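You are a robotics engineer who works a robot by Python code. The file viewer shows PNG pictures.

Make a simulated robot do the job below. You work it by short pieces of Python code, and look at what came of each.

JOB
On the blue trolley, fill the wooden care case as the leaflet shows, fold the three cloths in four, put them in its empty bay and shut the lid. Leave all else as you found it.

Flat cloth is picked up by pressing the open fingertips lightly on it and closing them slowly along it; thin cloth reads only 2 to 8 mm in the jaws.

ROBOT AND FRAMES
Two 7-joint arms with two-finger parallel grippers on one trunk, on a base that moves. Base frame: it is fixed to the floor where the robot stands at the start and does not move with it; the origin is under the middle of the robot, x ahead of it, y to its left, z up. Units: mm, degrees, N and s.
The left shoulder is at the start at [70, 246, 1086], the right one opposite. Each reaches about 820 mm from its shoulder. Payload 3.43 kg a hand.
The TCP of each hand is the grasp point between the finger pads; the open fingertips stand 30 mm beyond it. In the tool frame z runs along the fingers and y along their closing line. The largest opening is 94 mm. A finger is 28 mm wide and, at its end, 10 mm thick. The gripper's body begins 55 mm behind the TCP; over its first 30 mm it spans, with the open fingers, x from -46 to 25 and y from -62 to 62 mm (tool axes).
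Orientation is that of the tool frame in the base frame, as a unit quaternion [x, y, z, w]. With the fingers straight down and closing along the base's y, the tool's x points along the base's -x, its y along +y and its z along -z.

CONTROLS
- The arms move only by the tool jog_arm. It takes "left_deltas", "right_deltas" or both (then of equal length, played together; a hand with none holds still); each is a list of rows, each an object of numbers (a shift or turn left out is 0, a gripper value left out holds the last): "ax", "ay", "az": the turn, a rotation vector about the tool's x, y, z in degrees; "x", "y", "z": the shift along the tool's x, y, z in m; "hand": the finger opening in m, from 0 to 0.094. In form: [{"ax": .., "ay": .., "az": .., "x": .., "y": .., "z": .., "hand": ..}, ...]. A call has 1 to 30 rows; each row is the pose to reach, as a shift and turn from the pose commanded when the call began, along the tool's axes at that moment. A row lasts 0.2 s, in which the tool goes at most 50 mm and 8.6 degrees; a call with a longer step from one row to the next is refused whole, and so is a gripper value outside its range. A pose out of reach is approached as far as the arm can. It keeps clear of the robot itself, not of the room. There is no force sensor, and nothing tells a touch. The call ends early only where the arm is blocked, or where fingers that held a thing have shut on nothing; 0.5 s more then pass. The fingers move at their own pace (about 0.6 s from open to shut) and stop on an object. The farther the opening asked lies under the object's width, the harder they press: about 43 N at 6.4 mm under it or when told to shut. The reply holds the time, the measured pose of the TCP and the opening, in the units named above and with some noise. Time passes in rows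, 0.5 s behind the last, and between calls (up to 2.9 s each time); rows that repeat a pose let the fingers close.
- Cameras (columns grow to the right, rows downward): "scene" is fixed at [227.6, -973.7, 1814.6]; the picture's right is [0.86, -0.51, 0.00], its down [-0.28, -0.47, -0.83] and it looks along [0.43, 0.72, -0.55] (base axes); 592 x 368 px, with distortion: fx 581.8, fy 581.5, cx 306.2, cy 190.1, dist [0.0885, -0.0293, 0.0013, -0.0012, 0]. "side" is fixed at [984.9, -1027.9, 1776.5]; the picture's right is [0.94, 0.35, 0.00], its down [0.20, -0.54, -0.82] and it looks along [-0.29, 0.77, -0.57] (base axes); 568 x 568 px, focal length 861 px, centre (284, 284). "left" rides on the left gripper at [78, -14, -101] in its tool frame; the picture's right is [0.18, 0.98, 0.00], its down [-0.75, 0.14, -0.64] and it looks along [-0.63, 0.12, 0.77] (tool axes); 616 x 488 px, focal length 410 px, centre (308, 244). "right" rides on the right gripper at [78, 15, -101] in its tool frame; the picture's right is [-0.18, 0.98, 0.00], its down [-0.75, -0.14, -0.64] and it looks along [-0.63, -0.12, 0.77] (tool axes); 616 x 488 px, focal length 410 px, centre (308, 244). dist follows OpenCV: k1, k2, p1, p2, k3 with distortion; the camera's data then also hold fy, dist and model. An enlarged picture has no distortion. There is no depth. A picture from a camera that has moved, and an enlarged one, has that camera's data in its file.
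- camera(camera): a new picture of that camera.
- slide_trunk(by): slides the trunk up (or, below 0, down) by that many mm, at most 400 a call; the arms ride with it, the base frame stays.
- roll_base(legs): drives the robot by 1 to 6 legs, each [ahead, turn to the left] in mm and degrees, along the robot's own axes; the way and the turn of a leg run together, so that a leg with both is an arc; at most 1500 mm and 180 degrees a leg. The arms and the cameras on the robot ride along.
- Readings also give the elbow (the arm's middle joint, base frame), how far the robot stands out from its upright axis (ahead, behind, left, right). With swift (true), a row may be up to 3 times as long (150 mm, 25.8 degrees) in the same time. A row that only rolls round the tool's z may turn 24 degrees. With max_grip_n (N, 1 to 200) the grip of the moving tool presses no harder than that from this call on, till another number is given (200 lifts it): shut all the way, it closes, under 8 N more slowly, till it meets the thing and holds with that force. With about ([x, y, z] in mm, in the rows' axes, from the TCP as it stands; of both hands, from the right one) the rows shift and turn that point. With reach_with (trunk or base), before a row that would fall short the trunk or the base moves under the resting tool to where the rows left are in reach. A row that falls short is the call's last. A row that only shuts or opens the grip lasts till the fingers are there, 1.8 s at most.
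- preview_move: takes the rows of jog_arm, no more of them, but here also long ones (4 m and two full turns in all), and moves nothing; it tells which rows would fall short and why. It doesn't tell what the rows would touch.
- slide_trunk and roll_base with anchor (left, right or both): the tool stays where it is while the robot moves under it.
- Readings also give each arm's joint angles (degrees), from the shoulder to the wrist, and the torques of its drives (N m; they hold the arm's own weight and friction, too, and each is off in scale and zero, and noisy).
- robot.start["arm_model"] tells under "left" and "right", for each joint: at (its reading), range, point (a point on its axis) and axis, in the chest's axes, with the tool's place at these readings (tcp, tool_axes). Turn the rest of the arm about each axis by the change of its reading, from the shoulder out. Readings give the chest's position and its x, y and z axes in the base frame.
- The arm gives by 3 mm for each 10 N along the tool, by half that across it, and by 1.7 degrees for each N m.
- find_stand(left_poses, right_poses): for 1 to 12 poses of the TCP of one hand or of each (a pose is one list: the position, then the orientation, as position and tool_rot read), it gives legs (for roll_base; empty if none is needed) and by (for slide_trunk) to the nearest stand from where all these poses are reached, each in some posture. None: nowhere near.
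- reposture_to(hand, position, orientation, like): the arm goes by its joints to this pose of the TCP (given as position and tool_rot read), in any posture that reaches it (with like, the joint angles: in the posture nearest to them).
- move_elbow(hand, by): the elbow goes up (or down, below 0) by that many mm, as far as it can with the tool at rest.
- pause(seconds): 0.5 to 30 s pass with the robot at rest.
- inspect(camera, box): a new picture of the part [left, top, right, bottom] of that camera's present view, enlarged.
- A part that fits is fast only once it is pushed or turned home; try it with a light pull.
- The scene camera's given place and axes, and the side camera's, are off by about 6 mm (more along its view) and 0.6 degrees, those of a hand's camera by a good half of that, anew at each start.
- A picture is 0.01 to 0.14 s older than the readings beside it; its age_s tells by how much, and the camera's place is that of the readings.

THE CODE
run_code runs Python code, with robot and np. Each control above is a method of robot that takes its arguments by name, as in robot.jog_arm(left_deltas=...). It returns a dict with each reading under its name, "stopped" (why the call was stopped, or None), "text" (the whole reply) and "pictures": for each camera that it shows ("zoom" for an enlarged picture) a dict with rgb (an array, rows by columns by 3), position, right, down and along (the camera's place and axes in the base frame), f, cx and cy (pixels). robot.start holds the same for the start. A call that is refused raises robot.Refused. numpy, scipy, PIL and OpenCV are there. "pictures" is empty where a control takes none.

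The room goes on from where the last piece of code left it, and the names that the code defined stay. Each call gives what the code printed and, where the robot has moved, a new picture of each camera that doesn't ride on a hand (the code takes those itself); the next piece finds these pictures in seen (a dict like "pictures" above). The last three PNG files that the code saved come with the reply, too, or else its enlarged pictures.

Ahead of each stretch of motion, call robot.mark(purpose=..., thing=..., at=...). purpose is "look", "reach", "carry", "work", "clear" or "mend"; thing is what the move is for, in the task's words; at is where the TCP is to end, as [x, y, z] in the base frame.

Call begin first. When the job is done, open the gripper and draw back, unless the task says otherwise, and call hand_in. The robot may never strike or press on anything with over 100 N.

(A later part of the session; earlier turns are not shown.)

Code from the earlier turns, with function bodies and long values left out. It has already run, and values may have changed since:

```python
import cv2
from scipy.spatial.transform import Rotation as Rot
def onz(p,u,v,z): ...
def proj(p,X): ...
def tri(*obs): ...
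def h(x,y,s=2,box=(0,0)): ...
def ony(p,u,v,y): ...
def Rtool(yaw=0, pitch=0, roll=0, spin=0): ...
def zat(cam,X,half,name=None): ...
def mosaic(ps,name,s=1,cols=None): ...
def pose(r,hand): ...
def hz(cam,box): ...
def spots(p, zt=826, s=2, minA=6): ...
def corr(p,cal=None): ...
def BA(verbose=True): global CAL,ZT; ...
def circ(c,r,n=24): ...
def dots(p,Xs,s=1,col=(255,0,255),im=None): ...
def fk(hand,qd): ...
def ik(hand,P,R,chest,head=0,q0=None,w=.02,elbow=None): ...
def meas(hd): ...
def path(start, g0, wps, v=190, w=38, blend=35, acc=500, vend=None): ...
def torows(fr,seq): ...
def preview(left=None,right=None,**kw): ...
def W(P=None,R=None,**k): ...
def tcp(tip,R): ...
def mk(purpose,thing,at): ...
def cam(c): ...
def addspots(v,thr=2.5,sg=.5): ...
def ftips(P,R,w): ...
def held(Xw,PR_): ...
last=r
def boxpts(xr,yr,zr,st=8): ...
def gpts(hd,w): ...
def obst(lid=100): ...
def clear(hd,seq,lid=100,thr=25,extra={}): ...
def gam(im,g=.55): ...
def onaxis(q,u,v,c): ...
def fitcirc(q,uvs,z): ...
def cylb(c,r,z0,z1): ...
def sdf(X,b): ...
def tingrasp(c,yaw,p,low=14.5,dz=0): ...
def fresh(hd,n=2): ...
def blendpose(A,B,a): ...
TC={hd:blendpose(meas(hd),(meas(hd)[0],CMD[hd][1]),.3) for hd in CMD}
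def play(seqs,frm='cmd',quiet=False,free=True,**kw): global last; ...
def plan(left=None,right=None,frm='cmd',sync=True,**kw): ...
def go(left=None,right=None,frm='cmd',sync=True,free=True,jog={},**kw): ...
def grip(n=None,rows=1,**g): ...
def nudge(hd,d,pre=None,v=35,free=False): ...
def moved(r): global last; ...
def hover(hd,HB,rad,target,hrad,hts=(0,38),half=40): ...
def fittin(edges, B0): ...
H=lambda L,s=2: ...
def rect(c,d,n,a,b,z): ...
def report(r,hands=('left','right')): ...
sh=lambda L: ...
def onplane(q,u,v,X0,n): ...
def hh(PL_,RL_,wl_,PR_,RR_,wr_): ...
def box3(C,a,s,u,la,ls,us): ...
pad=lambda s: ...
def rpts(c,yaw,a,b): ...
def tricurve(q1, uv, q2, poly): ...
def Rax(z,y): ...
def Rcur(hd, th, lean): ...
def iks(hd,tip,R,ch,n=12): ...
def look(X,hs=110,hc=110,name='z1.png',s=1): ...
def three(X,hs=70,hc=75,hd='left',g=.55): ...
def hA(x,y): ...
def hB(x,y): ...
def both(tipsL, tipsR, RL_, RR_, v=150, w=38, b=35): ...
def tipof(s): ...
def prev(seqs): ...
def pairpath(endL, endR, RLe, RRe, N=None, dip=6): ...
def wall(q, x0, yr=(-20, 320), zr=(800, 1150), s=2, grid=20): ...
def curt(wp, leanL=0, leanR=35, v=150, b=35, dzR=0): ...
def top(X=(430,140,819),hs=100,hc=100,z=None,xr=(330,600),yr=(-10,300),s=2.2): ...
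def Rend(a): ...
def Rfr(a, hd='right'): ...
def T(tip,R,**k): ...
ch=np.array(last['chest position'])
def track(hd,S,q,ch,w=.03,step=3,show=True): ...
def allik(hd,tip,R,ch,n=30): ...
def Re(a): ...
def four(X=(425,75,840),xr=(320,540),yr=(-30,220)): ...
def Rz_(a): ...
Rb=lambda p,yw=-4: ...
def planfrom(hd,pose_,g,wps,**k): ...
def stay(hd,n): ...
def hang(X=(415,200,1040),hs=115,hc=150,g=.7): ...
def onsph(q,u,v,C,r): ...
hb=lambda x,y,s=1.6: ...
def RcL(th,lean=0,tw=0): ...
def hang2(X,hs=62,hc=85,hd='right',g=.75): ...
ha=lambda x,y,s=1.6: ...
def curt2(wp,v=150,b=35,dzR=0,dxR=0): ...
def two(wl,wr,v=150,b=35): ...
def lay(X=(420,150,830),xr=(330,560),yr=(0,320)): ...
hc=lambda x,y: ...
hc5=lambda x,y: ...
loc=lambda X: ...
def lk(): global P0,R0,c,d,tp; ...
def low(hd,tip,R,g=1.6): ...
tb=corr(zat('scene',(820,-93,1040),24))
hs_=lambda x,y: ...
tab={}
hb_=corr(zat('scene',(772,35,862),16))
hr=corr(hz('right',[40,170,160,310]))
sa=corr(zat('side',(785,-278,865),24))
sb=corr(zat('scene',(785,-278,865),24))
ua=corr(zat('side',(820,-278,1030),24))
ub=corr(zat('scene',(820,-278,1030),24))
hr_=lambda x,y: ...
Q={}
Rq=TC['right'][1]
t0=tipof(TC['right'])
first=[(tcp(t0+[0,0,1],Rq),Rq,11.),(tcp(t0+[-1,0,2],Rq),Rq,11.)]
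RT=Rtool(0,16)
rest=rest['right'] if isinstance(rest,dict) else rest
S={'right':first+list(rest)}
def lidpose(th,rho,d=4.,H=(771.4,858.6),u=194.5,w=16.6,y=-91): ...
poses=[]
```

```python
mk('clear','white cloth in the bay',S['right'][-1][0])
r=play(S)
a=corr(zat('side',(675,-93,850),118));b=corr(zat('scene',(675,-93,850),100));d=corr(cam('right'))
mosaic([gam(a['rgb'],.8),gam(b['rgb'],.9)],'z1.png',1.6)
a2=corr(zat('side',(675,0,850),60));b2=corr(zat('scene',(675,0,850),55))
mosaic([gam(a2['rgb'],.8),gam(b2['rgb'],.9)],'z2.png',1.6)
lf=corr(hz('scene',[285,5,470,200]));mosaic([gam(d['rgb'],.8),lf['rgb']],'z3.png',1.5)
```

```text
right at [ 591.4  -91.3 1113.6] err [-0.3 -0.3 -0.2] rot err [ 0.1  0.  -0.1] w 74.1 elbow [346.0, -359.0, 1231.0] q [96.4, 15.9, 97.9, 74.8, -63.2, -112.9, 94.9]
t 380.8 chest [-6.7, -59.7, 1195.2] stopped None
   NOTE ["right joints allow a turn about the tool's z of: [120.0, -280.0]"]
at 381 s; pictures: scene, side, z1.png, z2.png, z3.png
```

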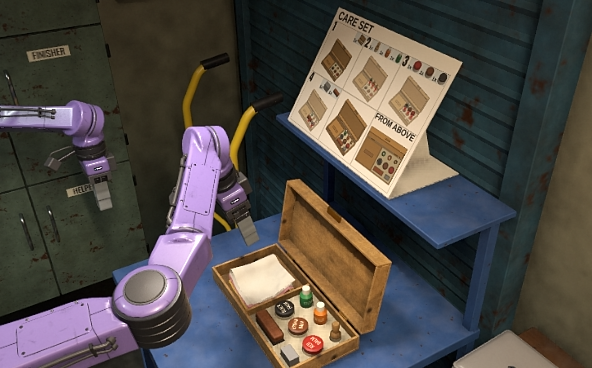

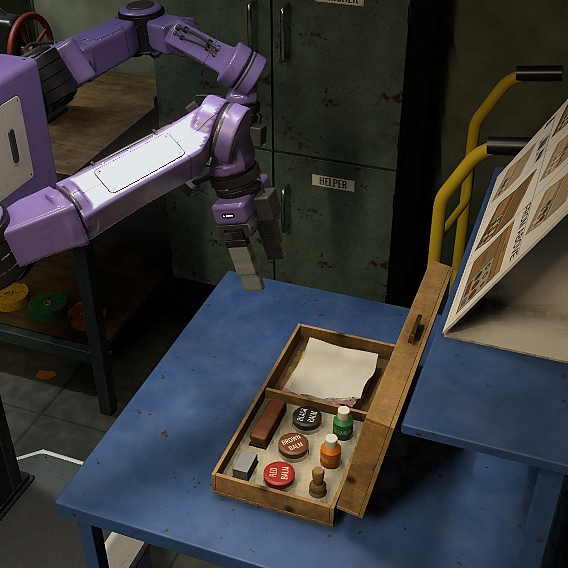

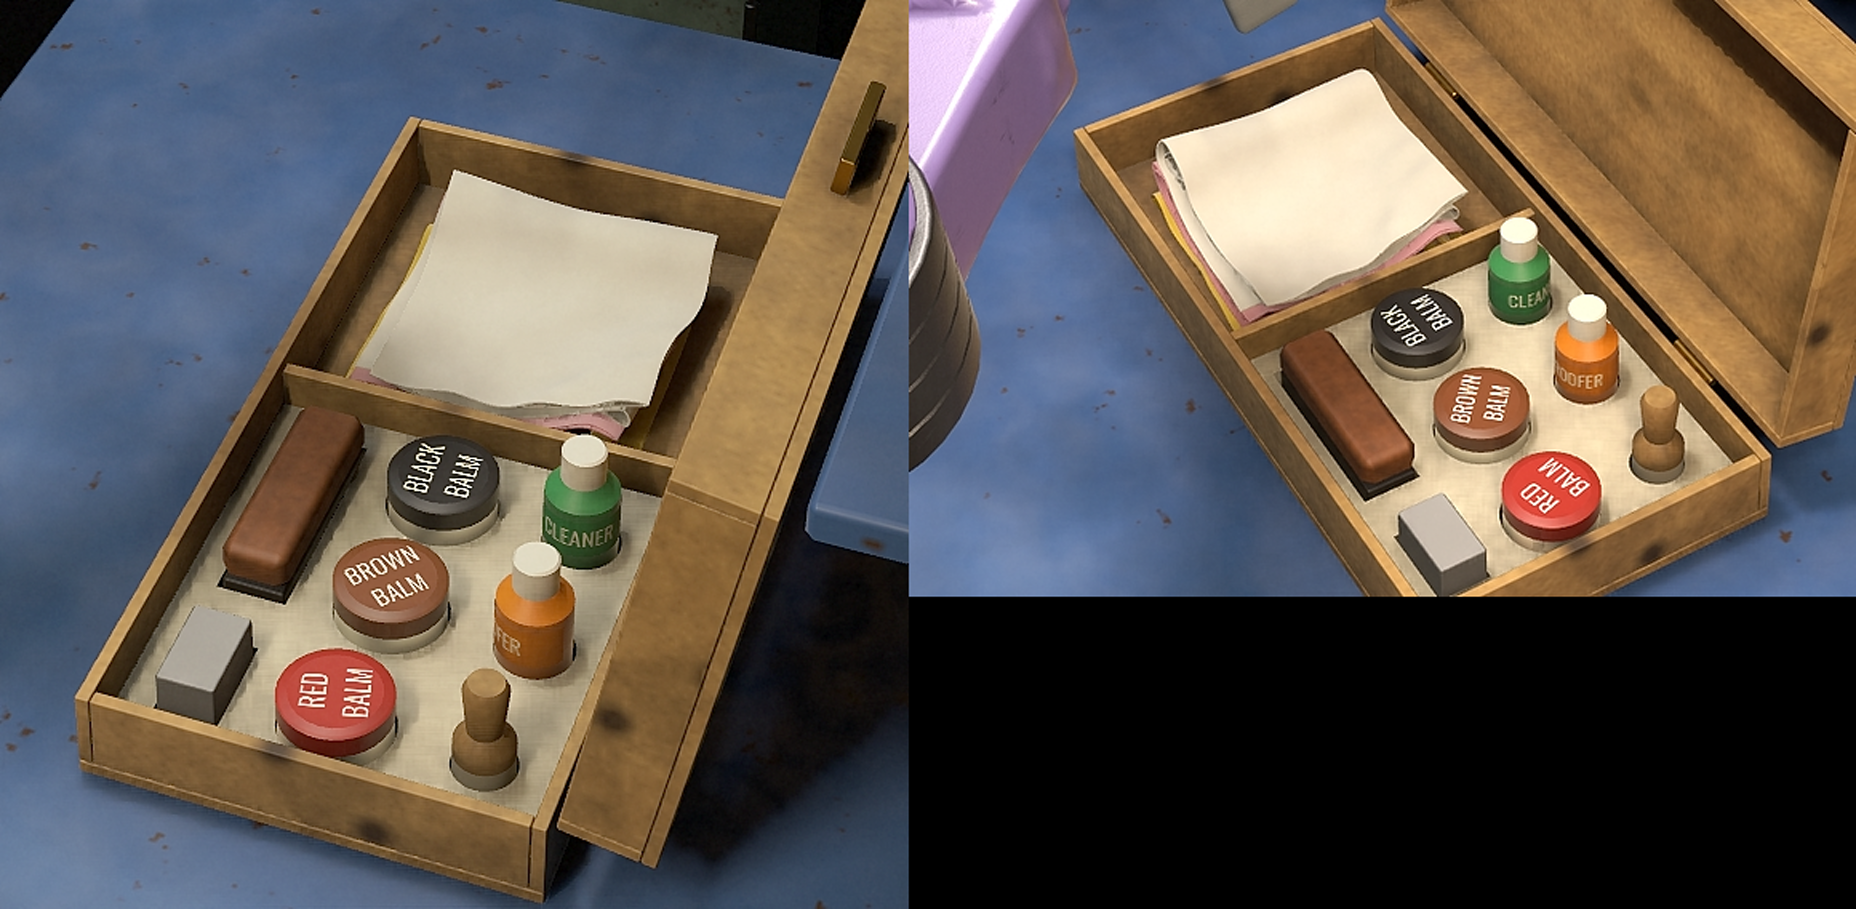

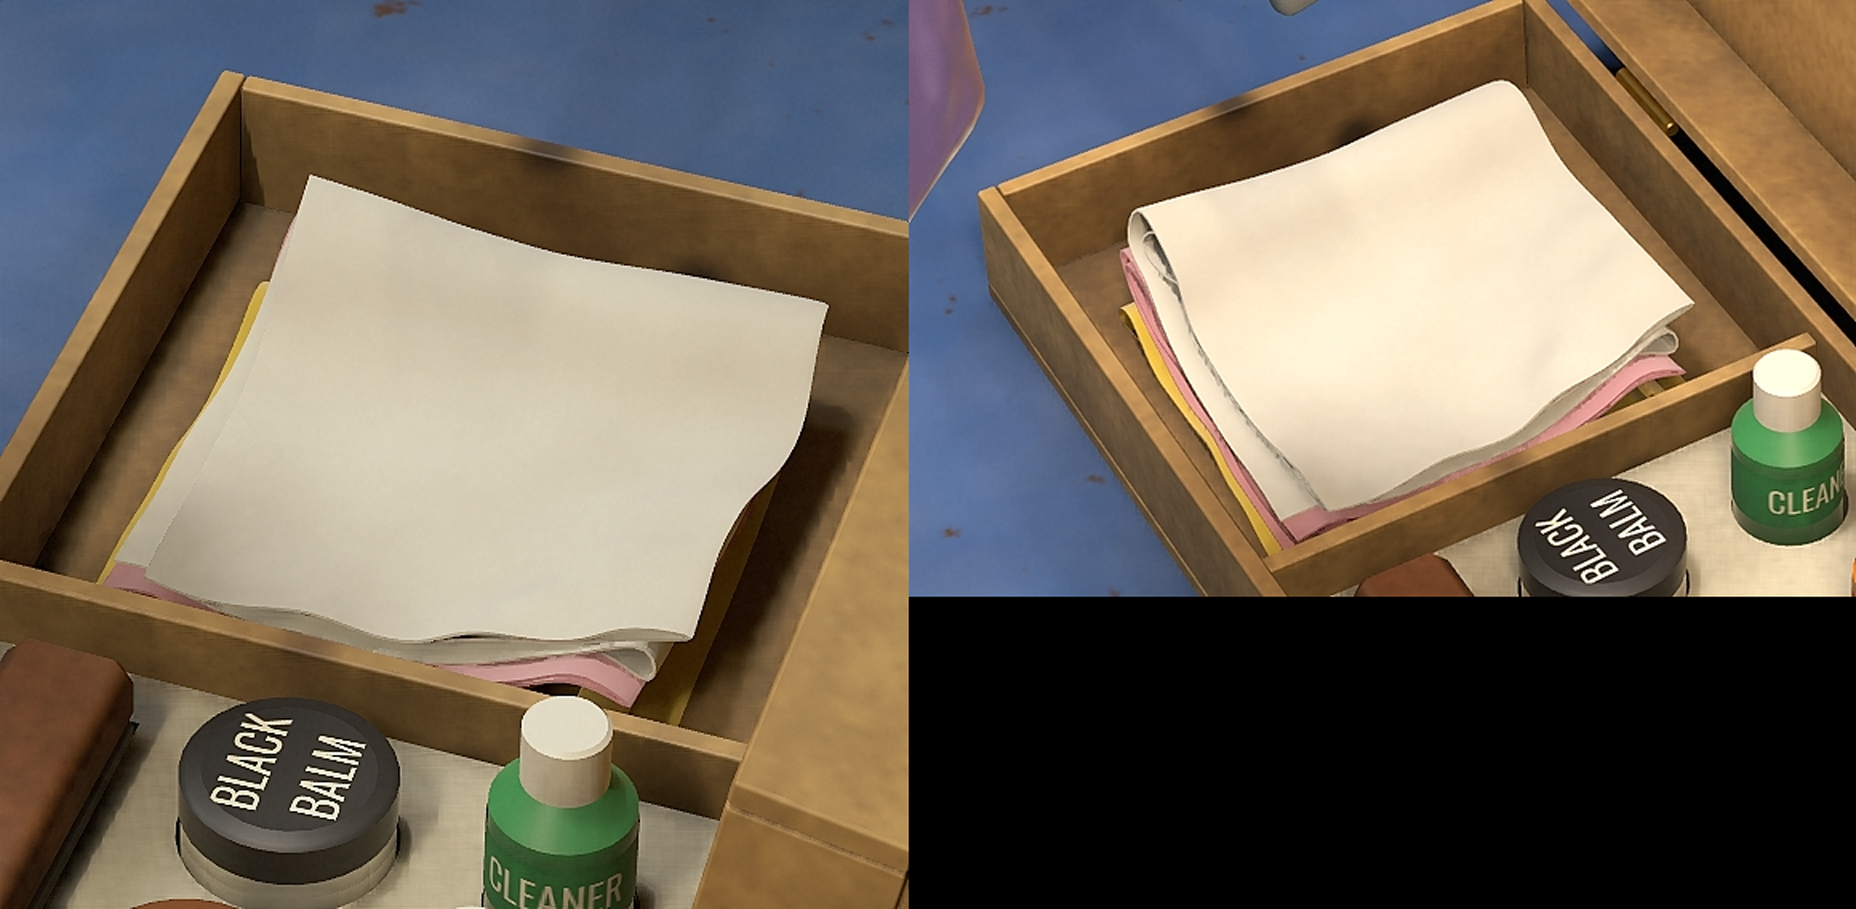

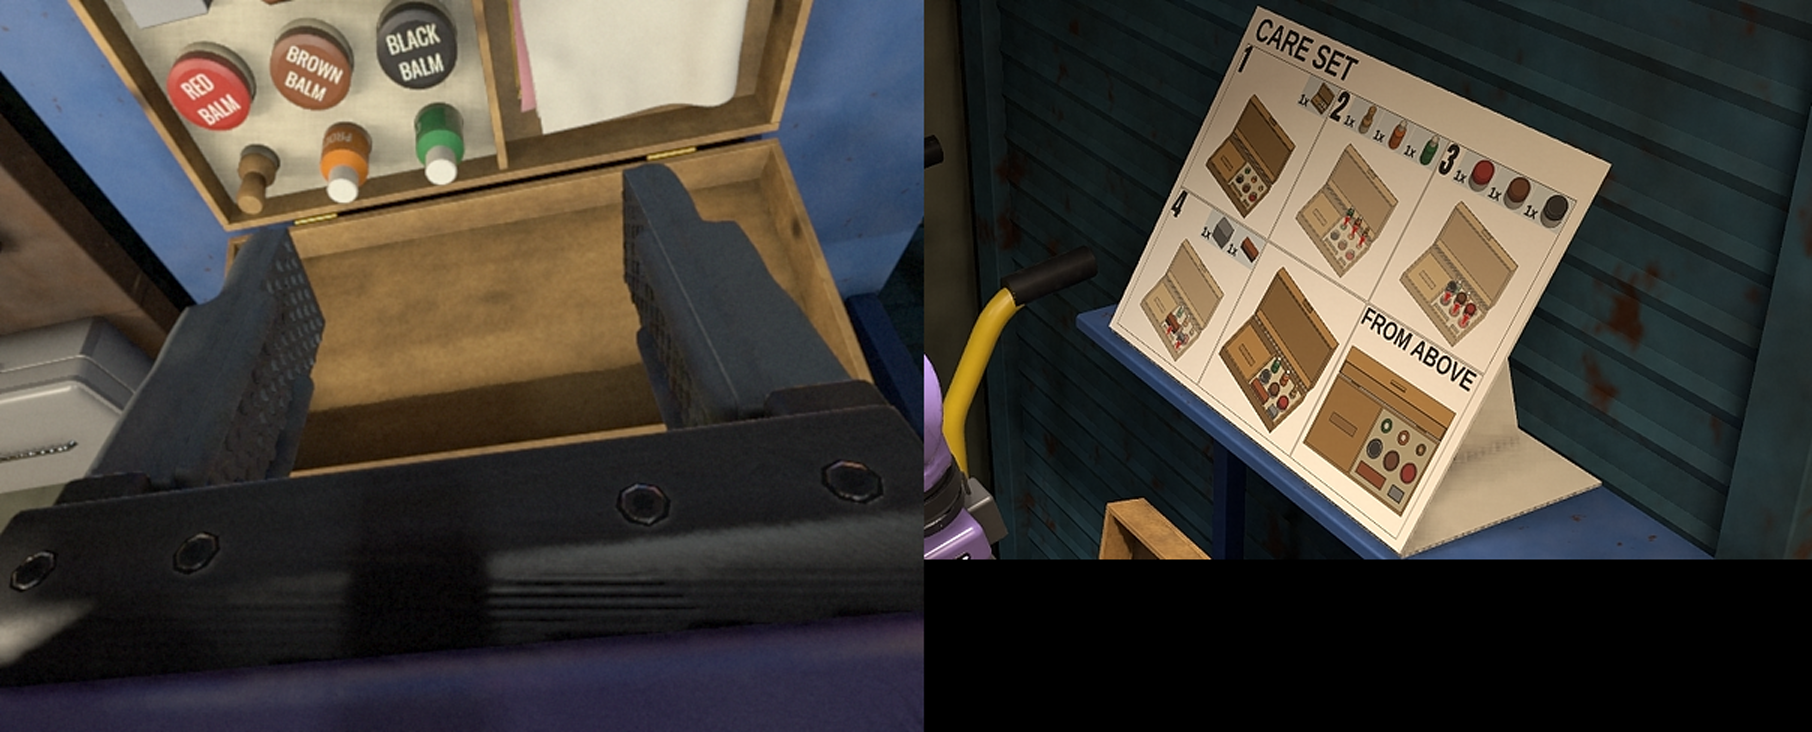

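```python
import io,contextlib
print(ch)
ths=np.linspace(100,0,21)
LS=[(tcp(*lidpose(t,-28+52*t/100)),lidpose(t,-28+52*t/100)[1],0.) for t in ths]
for dx in (160,190,220):
    ch2=np.array(ch,float)+[dx,0,0]
    P0_=TC['right'][0]+[dx,0,0]
    pre=[(P0_+(LS[0][0]-P0_)*s,LS[0][1],74.) for s in (.33,.66)]
    with contextlib.redirect_stdout(io.StringIO()): o=track('right',pre+LS,last['right_joint angles'],ch2)
    print(dx,'maxerr',round(max(x[1] for x in o),2))
    for i in (2,7,12,17,22): print('  ',o[i][0].round(),o[i][2].round())
print([j['range'] for j in robot.start['arm_model']['right']['joints']] if 'joints' in robot.start['arm_model']['right'] else robot.start['arm_model']['right'].keys())
o={**obst(100)}
for t,s in zip(ths[::4],LS[::4]): clear('right',[(s[0],s[1],50.)],lid=t,thr=22)
```

```text
[  -7.3  -60.  1193.5]
160 maxerr 0.01
   [  93.    5.   98.   50.  -69. -107.   78.] [ 513. -303. 1211.]
   [  93.   23.   94.   93.  -78. -104.  102.] [ 500. -393. 1212.]
   [  92.   30.   87.  118.  -94. -106.  124.] [ 488. -424. 1202.]
   [  86.   28.   74.  130. -114. -115.  146.] [ 491. -415. 1165.]
   [  74.   21.   59.  124. -136. -125.  162.] [ 488. -385. 1103.]
190 maxerr 0.01
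   [  92.   11.   98.   63.  -68. -109.   86.] [ 542. -333. 1209.]
   [  94.   26.   94.  100.  -77. -106.  108.] [ 526. -404. 1214.]
   [  93.   30.   87.  124.  -92. -109.  130.] [ 517. -426. 1206.]
   [  87.   26.   72.  134. -111. -121.  154.] [ 525. -406. 1170.]
   [  74.   18.   57.  127. -130. -133.  171.] [ 521. -372. 1102.]
220 maxerr 0.01
   [  93.   16.   97.   74.  -66. -110.   93.] [ 569. -356. 1210.]
   [  95.   27.   93.  106.  -75. -108.  113.] [ 552. -413. 1218.]
   [  95.   30.   85.  129.  -89. -112.  136.] [ 547. -425. 1214.]
   [  90.   22.   69.  138. -105. -126.  163.] [ 561. -390. 1183.]
   [  65.   20.   60.  129. -132. -142.  171.] [ 530. -383. 1061.]
dict_keys(['at', 'range', 'point', 'axis', 'slides', 'tcp', 'tool_axes'])
right 1 rows; near: {('fing', 'lid'): (-2.1, 0), ('body', 'shelf'): (15.7, 0)}
right 1 rows; near: {('fing', 'lid'): (-0.2, 0)}
right 1 rows; near: {('fing', 'lid'): (2.1, 0)}
right 1 rows; near: {('fing', 'lid'): (1.4, 0)}
right 1 rows; near: {('fing', 'lid'): (-0.5, 0)}
right 1 rows; near: {('fing', 'front'): (10.1, 0), ('fing', 'lid'): (-2.0, 0), ('cam', 'table'): (20.0, 0)}
at 381 s; pictures: none, as the robot has not moved
```

```python
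tip0,R0_=lidpose(100,24)
mk('reach','lid of the care case (its brass tab)',tcp(tip0,R0_))
r=robot.roll_base(legs=[[160,0]]);moved(r);print(r['stopped'],r['chest position'],r['robot x, y, heading'],tipof(TC['right']),tipof(TC['left']))
S=plan(right=[T(tip0-26*R0_[:,2],R0_,g=70,v=90)]);prev(S);clear('right',S['right'],thr=25)
```

```text
left at [ 560.4  275.1 1028.9] err [0. 0. 0.] rot err [0. 0. 0.] w 12.1 elbow [270.0, 473.0, 1207.0] q [120.1, 86.0, 63.1, 122.3, -47.0, -105.4, 69.2]
right at [ 753.5  -89.8 1112.4] err [0. 0. 0.] rot err [0. 0. 0.] w 74.1 elbow [507.0, -358.0, 1231.0] q [96.4, 15.9, 97.9, 74.7, -63.2, -112.9, 94.8]
t 382.6 chest [155.3, -60.4, 1195.2] stopped None
None [155.3, -60.4, 1195.2] [155.4, -60.7, -0.0] [ 761.7  -89.7 1083.5] [560.3 271.  999.2]
5 rows: every row is in reach
right 5 rows; near: {('fing', 'lid'): (22.0, 4)}
at 383 s; pictures: scene, side
```

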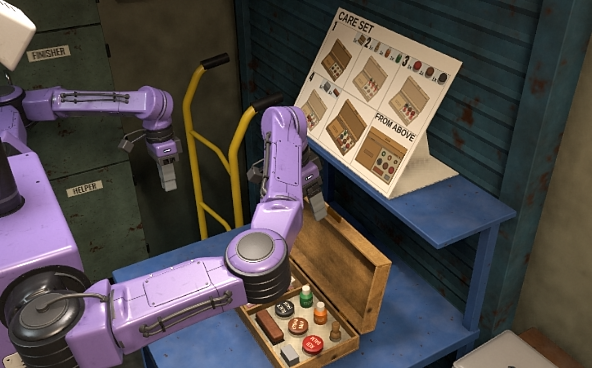

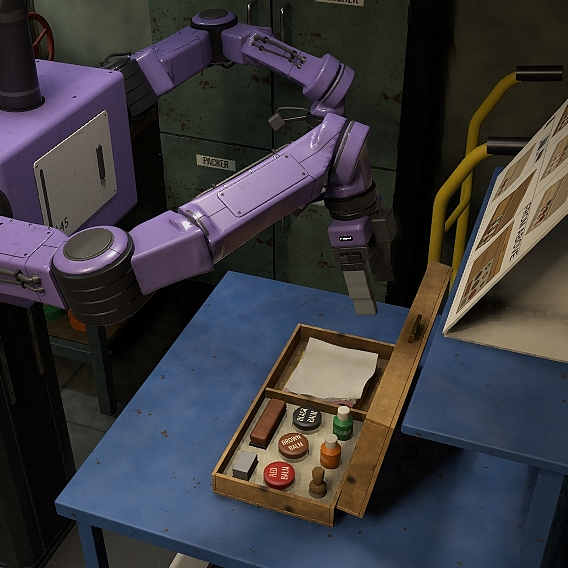

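```python
d=corr(cam('right'));a=corr(zat('side',(815,-91,1100),62));b=corr(zat('scene',(815,-91,1110),52))
def dots(p,Xs,s=1.5,g=.7):
    im=cv2.resize(np.asarray(gam(p['rgb'],g)).astype(np.uint8),None,fx=s,fy=s,interpolation=cv2.INTER_CUBIC)
    for X in Xs:
        u,v=proj(p,X)[0];cv2.circle(im,(int(round((u+.5)*s-.5)),int(round((v+.5)*s-.5))),3,(255,0,0),-1)
    return im
P0,R0=meas('right');tp=P0+30*R0[:,2]
FT=[tp+R0@np.array([sx*14,sy*37,0]) for sx in(-1,1) for sy in(-1,1)]
SH=[np.array([865,y,1132.]) for y in(-200,-140,-91,-40)]
mosaic([dots(a,FT+list(tab.values())+SH),dots(b,FT+list(tab.values())+SH)],'z1.png');mosaic([dots(d,FT+list(tab.values()),2)],'z2.png')
```

```text
at 383 s; pictures: z1.png, z2.png
```

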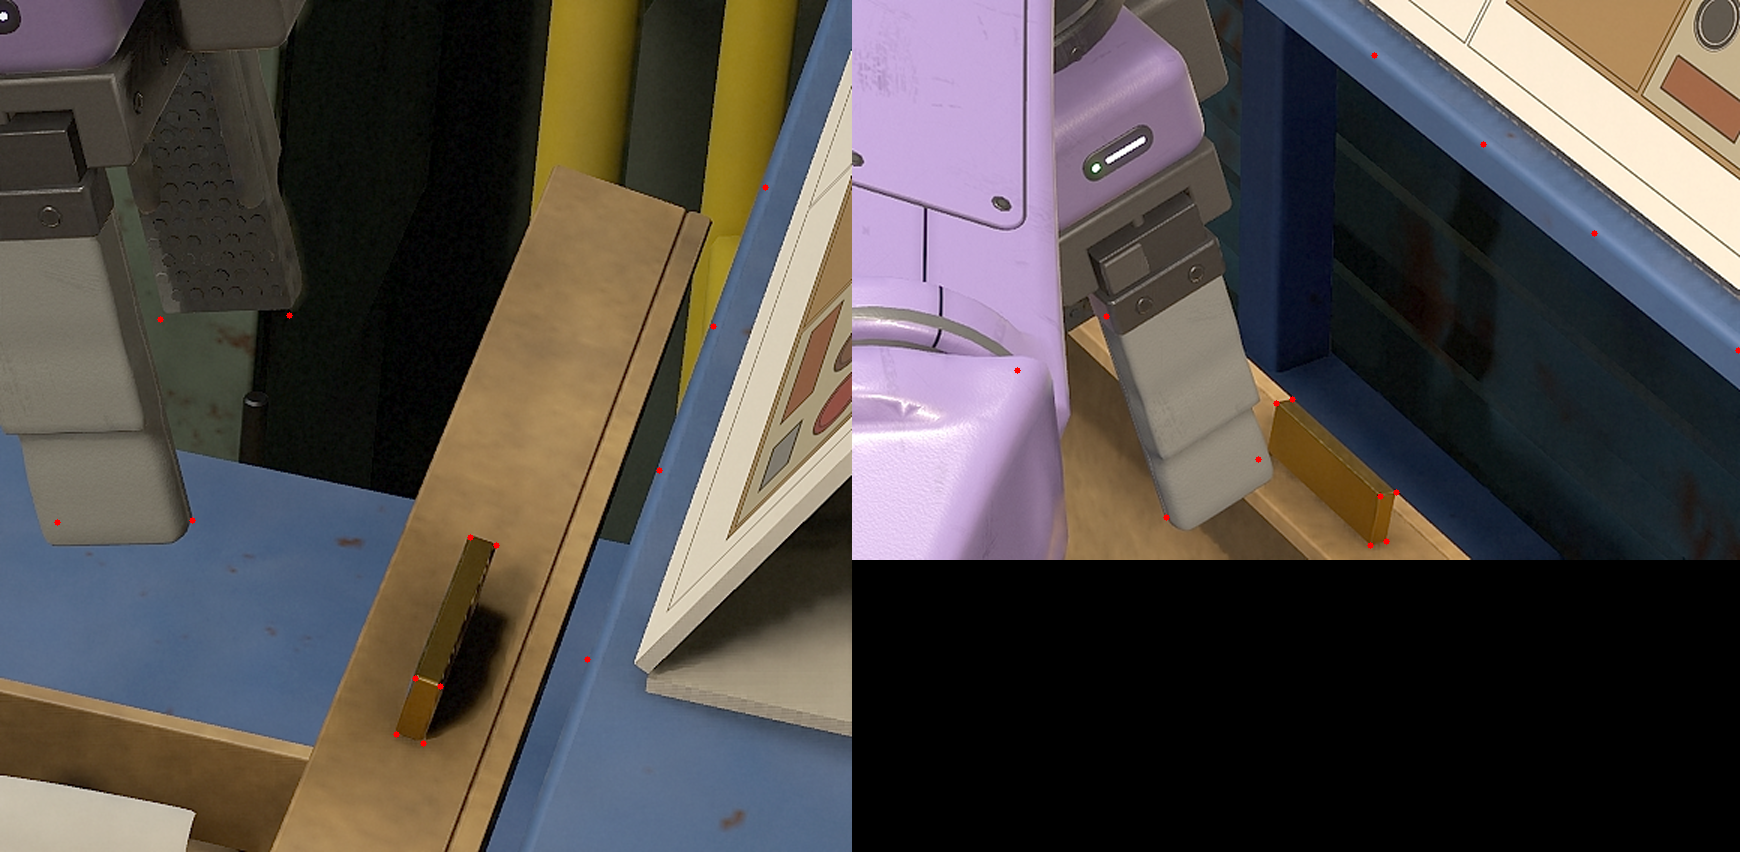

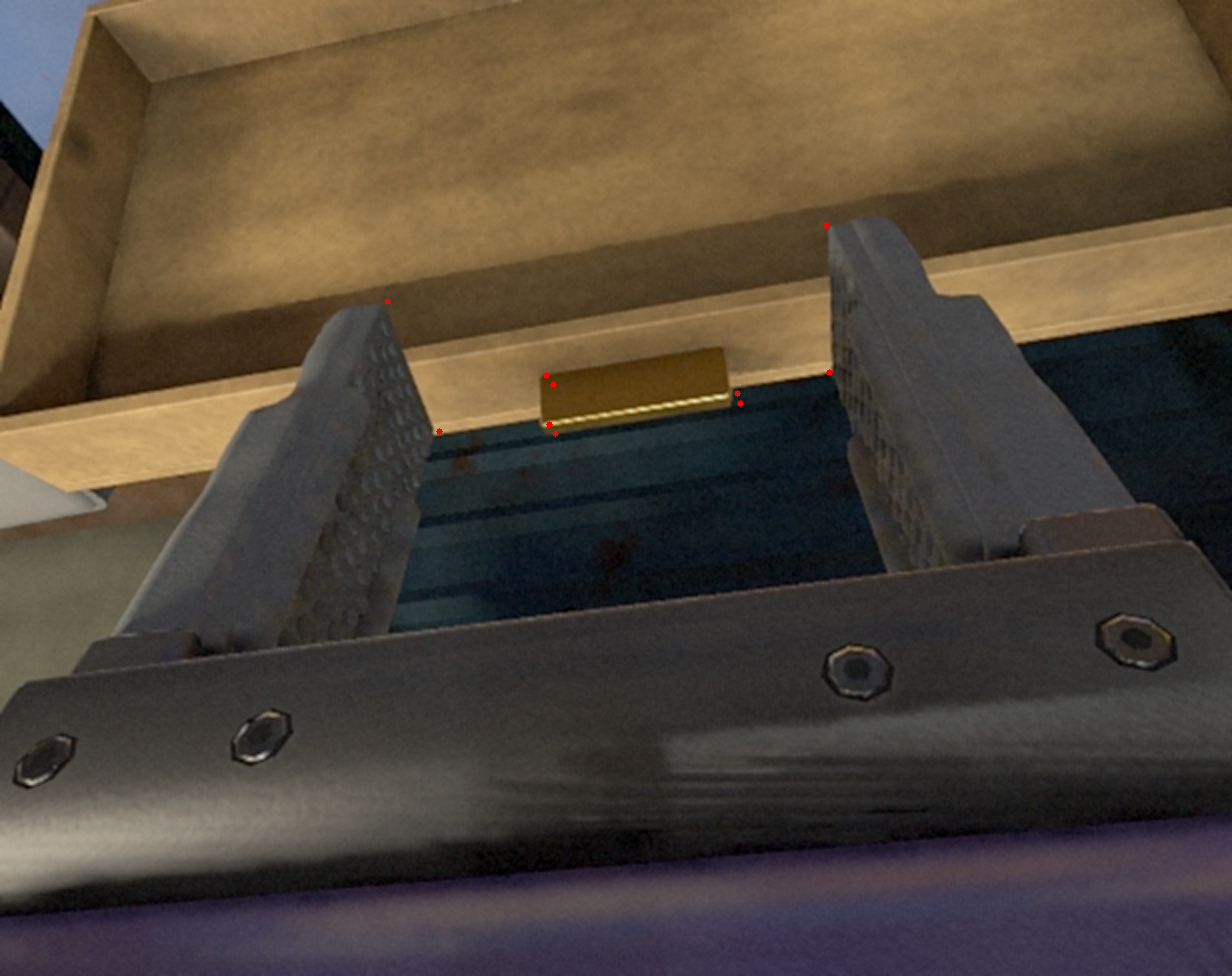

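```python
YT=-92
tip0,R0_=lidpose(100,24,y=YT)
S=plan(right=[T(tip0-24*R0_[:,2],R0_,g=68,v=90,b=10),T(tip0,R0_,g=68,v=40)]);prev(S)
r=play(S,free=False)
d=corr(cam('right'));a=corr(zat('side',(825,-91,1075),50));b=corr(zat('scene',(825,-91,1075),40))
mosaic([gam(a['rgb'],.65),gam(b['rgb'],.75)],'z1.png',1.5);mosaic([gam(d['rgb'],.7)],'z2.png',2)
```

```text
7 rows: every row is in reach
right at [ 813.6  -91.7 1073.9] err [-1.6  0.3  1.4] rot err [ 0.2 -0.1  0.1] w 68.1 elbow [514.0, -308.0, 1213.0] q [91.9, 6.0, 98.9, 51.6, -70.1, -106.8, 78.7]
t 384.5 chest [153.3, -60.4, 1198.6] stopped None
   NOTE ["right joints allow a turn about the tool's z of: [100.0, -250.0]"]
at 384 s; pictures: scene, side, z1.png, z2.png
```

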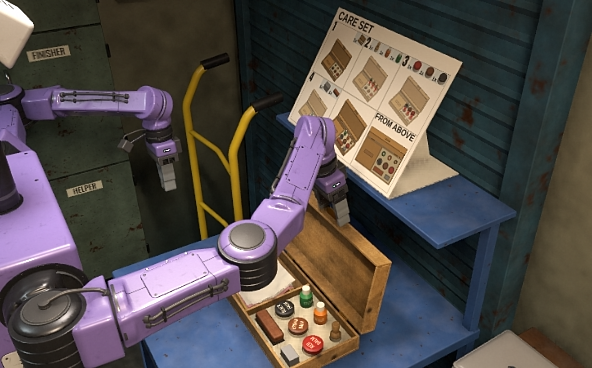

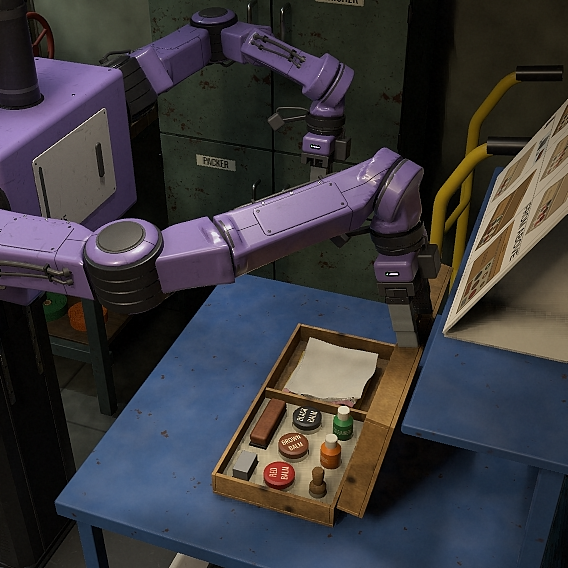

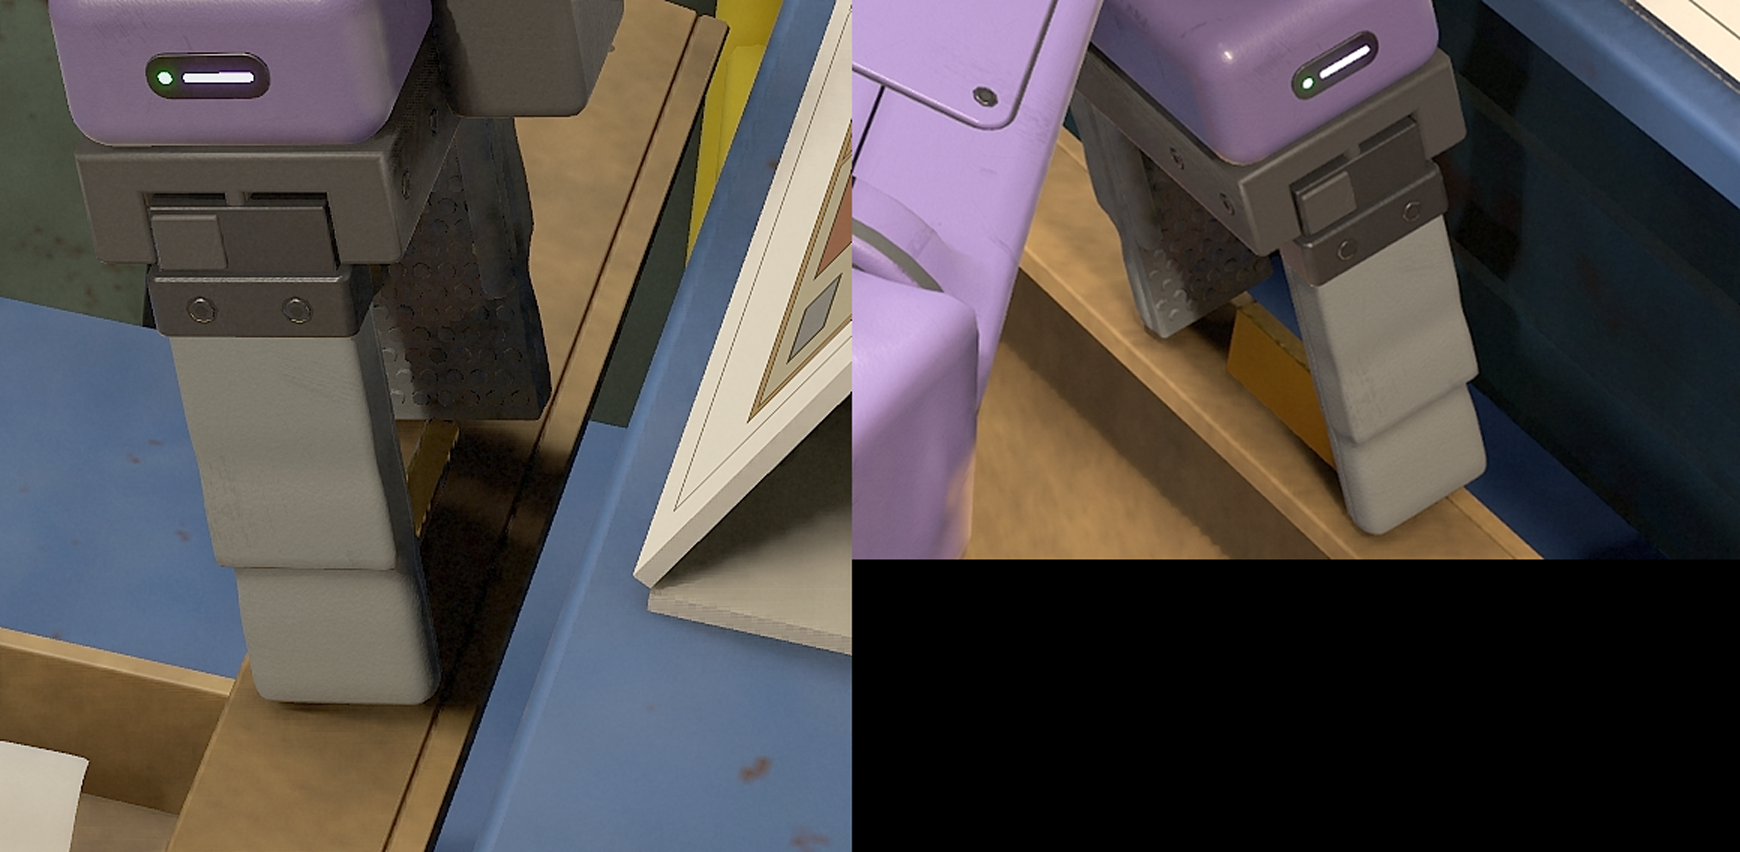

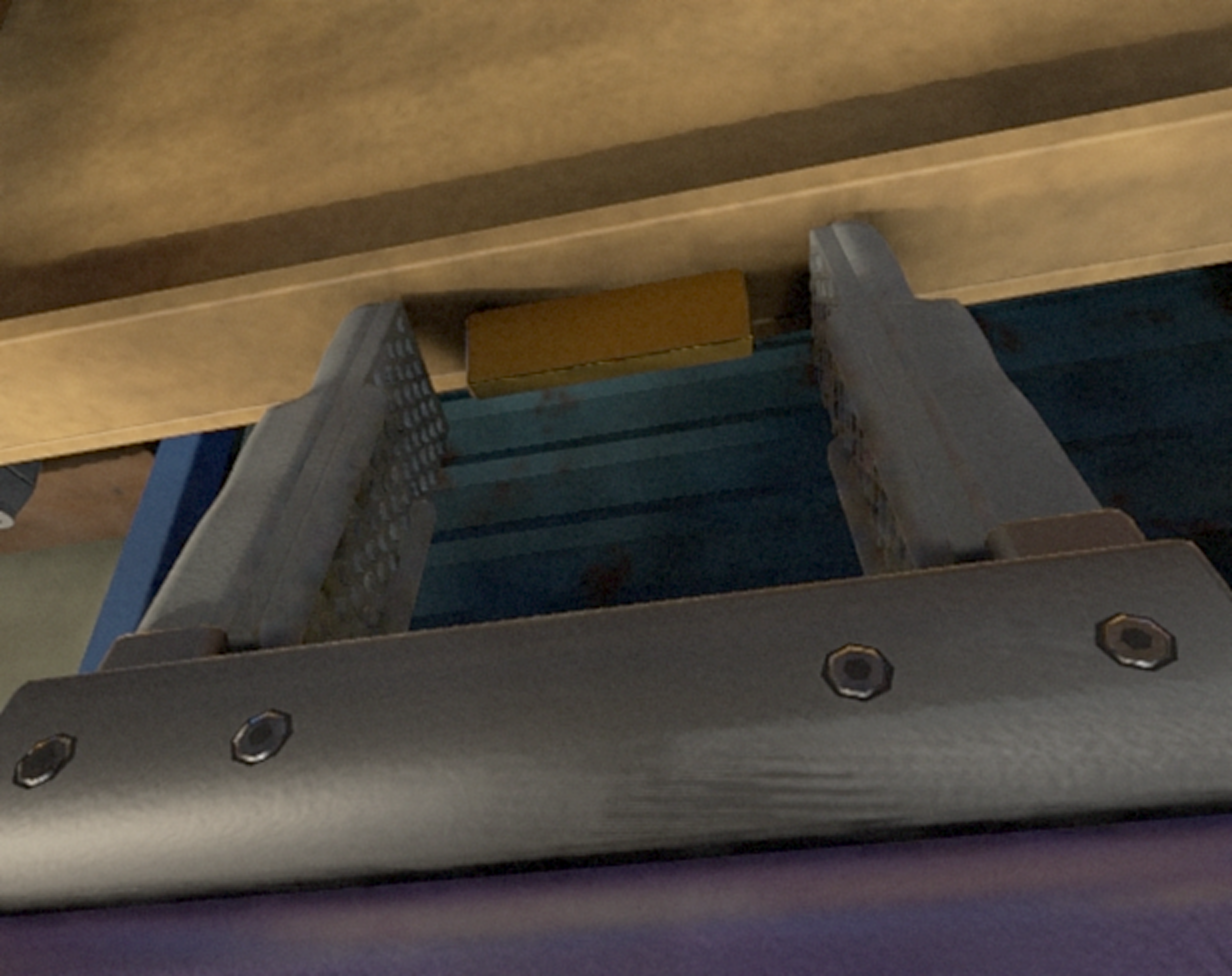

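```python
P0,R0=meas('right');tp=P0+30*R0[:,2]
dz=corr(hz('right',[180,90,440,240]));mosaic([dots(dz,list(tab.values())+[tp+R0@np.array([sx*14,sy*34,0]) for sx in(-1,1) for sy in(-1,1)],2)],'z1.png')
for k,p,q in [('nBF',(467,315),(1438,383)),('nTF',(469,385),(1458,276)),('fTF',(752,335),(1235,76))]:
    X,e=tri((d,*h(*p,2)),(tb,*hs_(*q)));print(k,X.round(1),e,loc(X))
print(last['right_joint torques'],tp)
```

```text
nBF [ 816.3 -117.3 1038.5] [0.3, 0.3] [  6.1 -25.7   4.9]
nTF [ 818.9 -116.9 1053.2] [0.2, 0.2] [ -0.1 -25.3  -8.7]
fTF [ 818.2  -68.3 1053.1] [0.3, 0.3] [ 0.6 23.3 -8.6]
[18.29, 0.76, 6.11, 1.08, -0.24, 0.1, 0.14] [ 820.9  -91.6 1044.8]
at 384 s; pictures: z1.png
```

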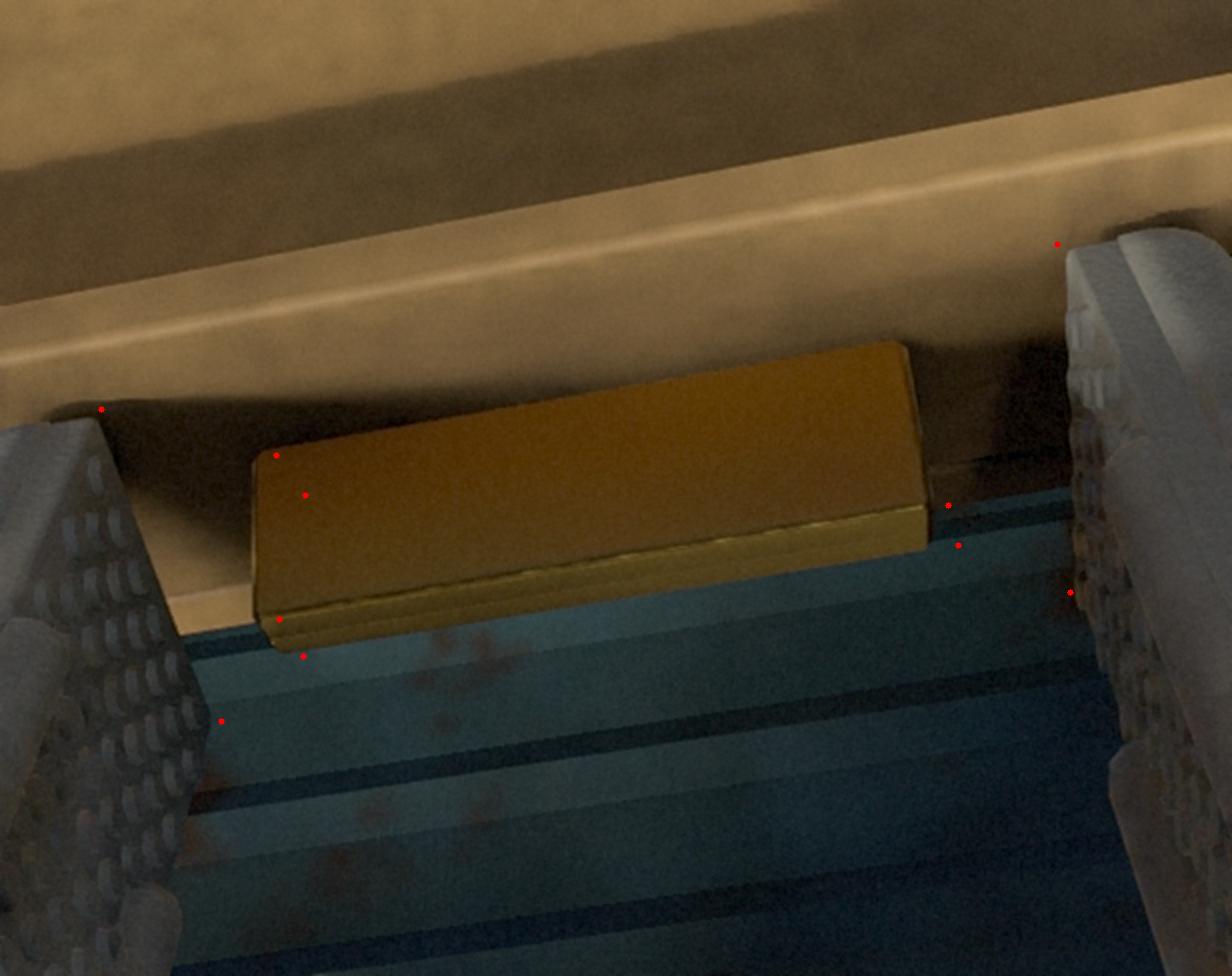

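```python
P0,R0=meas('right');Hh=np.array([770.8,0,858.8])
Pg=P0+np.array([.3,-.9,-.3]);piv0=Pg+26*R0[:,2]
def arcpose(th):
    dth=100-th;Rl=Rot.from_euler('y',-dth,degrees=True).as_matrix()
    rel=piv0-Hh;rel[1]=0;p=Hh+Rl@rel;p[1]=piv0[1]+.009*(p[0]-piv0[0])
    R=Rot.from_euler('y',-dth*.48,degrees=True).as_matrix()@R0
    return (p-26*R[:,2],R,0.)
print([tipof(arcpose(t)).round(1).tolist() for t in (100,75,50,25,0)],arcpose(0)[1][:,2])
mk('work','shut the lid of the care case',arcpose(0)[0])
r=play({'right':[(Pg,R0,54.),(Pg,R0,0.),(Pg,R0,0.)]},frm='meas',free=False,max_grip_n=30)
print(r['right_width'])
```

```text
[[821.2, -92.5, 1044.5], [737.3, -93.2, 1047.9], [659.8, -93.9, 1015.4], [603.5, -94.5, 953.1], [579.0, -94.7, 872.7]] [ 0.9  0.  -0.5]
right at [ 814.1  -93.1 1073.6] err [ 0.2 -0.5 -0. ] rot err [-0.1 -0.   0.1] w 49.7 elbow [514.0, -308.0, 1213.0] q [91.9, 6.0, 98.7, 51.5, -70.0, -106.7, 78.4]
t 385.9 chest [153.1, -60.5, 1198.6] stopped None
   NOTE ["right joints allow a turn about the tool's z of: [100.0, -250.0]"]
49.7
at 386 s; pictures: scene, side
```

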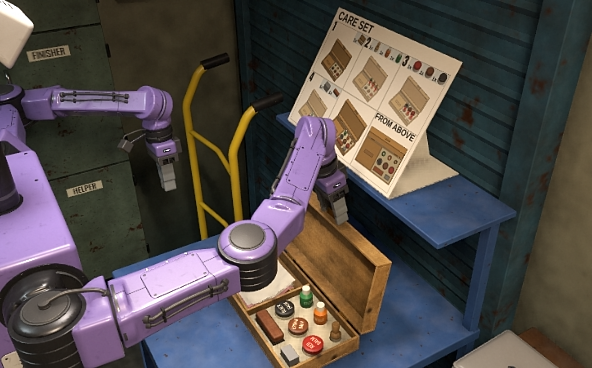

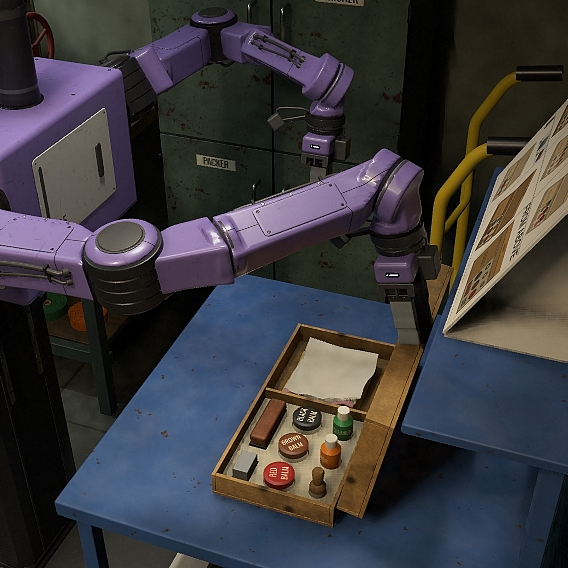

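```python
TC['right']=(Pg,R0)
S={'right':[arcpose(t) for t in (98.5,95,90.5,86)]}
full={'right':[arcpose(t) for t in np.linspace(96,0,25)]};prev(full)
a0=corr(zat('side',(680,-278,880),75))
r=play(S,free=False)
a=corr(zat('side',(680,-278,880),75));d=corr(hz('right',[180,90,440,240]))
mosaic([gam(a0['rgb'],.7),gam(a['rgb'],.7)],'z1.png',1.4);mosaic([gam(d['rgb'],.7)],'z2.png',1.6);print(r['right_joint torques'])
```

```text
25 rows: every row is in reach
right at [ 762.9  -93.4 1079.3] err [-0.8 -0.4  0.3] rot err [-0.2 -0.1 -0.3] w 49.8 elbow [507.0, -368.0, 1214.0] q [93.8, 17.9, 95.5, 78.4, -72.9, -105.0, 93.2]
t 387.3 chest [153.3, -60.6, 1191.9] stopped None
   NOTE ["right joints allow a turn about the tool's z of: [80.0, -260.0]"]
[16.66, 0.45, 7.66, 0.19, -0.06, 0.11, 0.14]
at 387 s; pictures: scene, side, z1.png, z2.png
```

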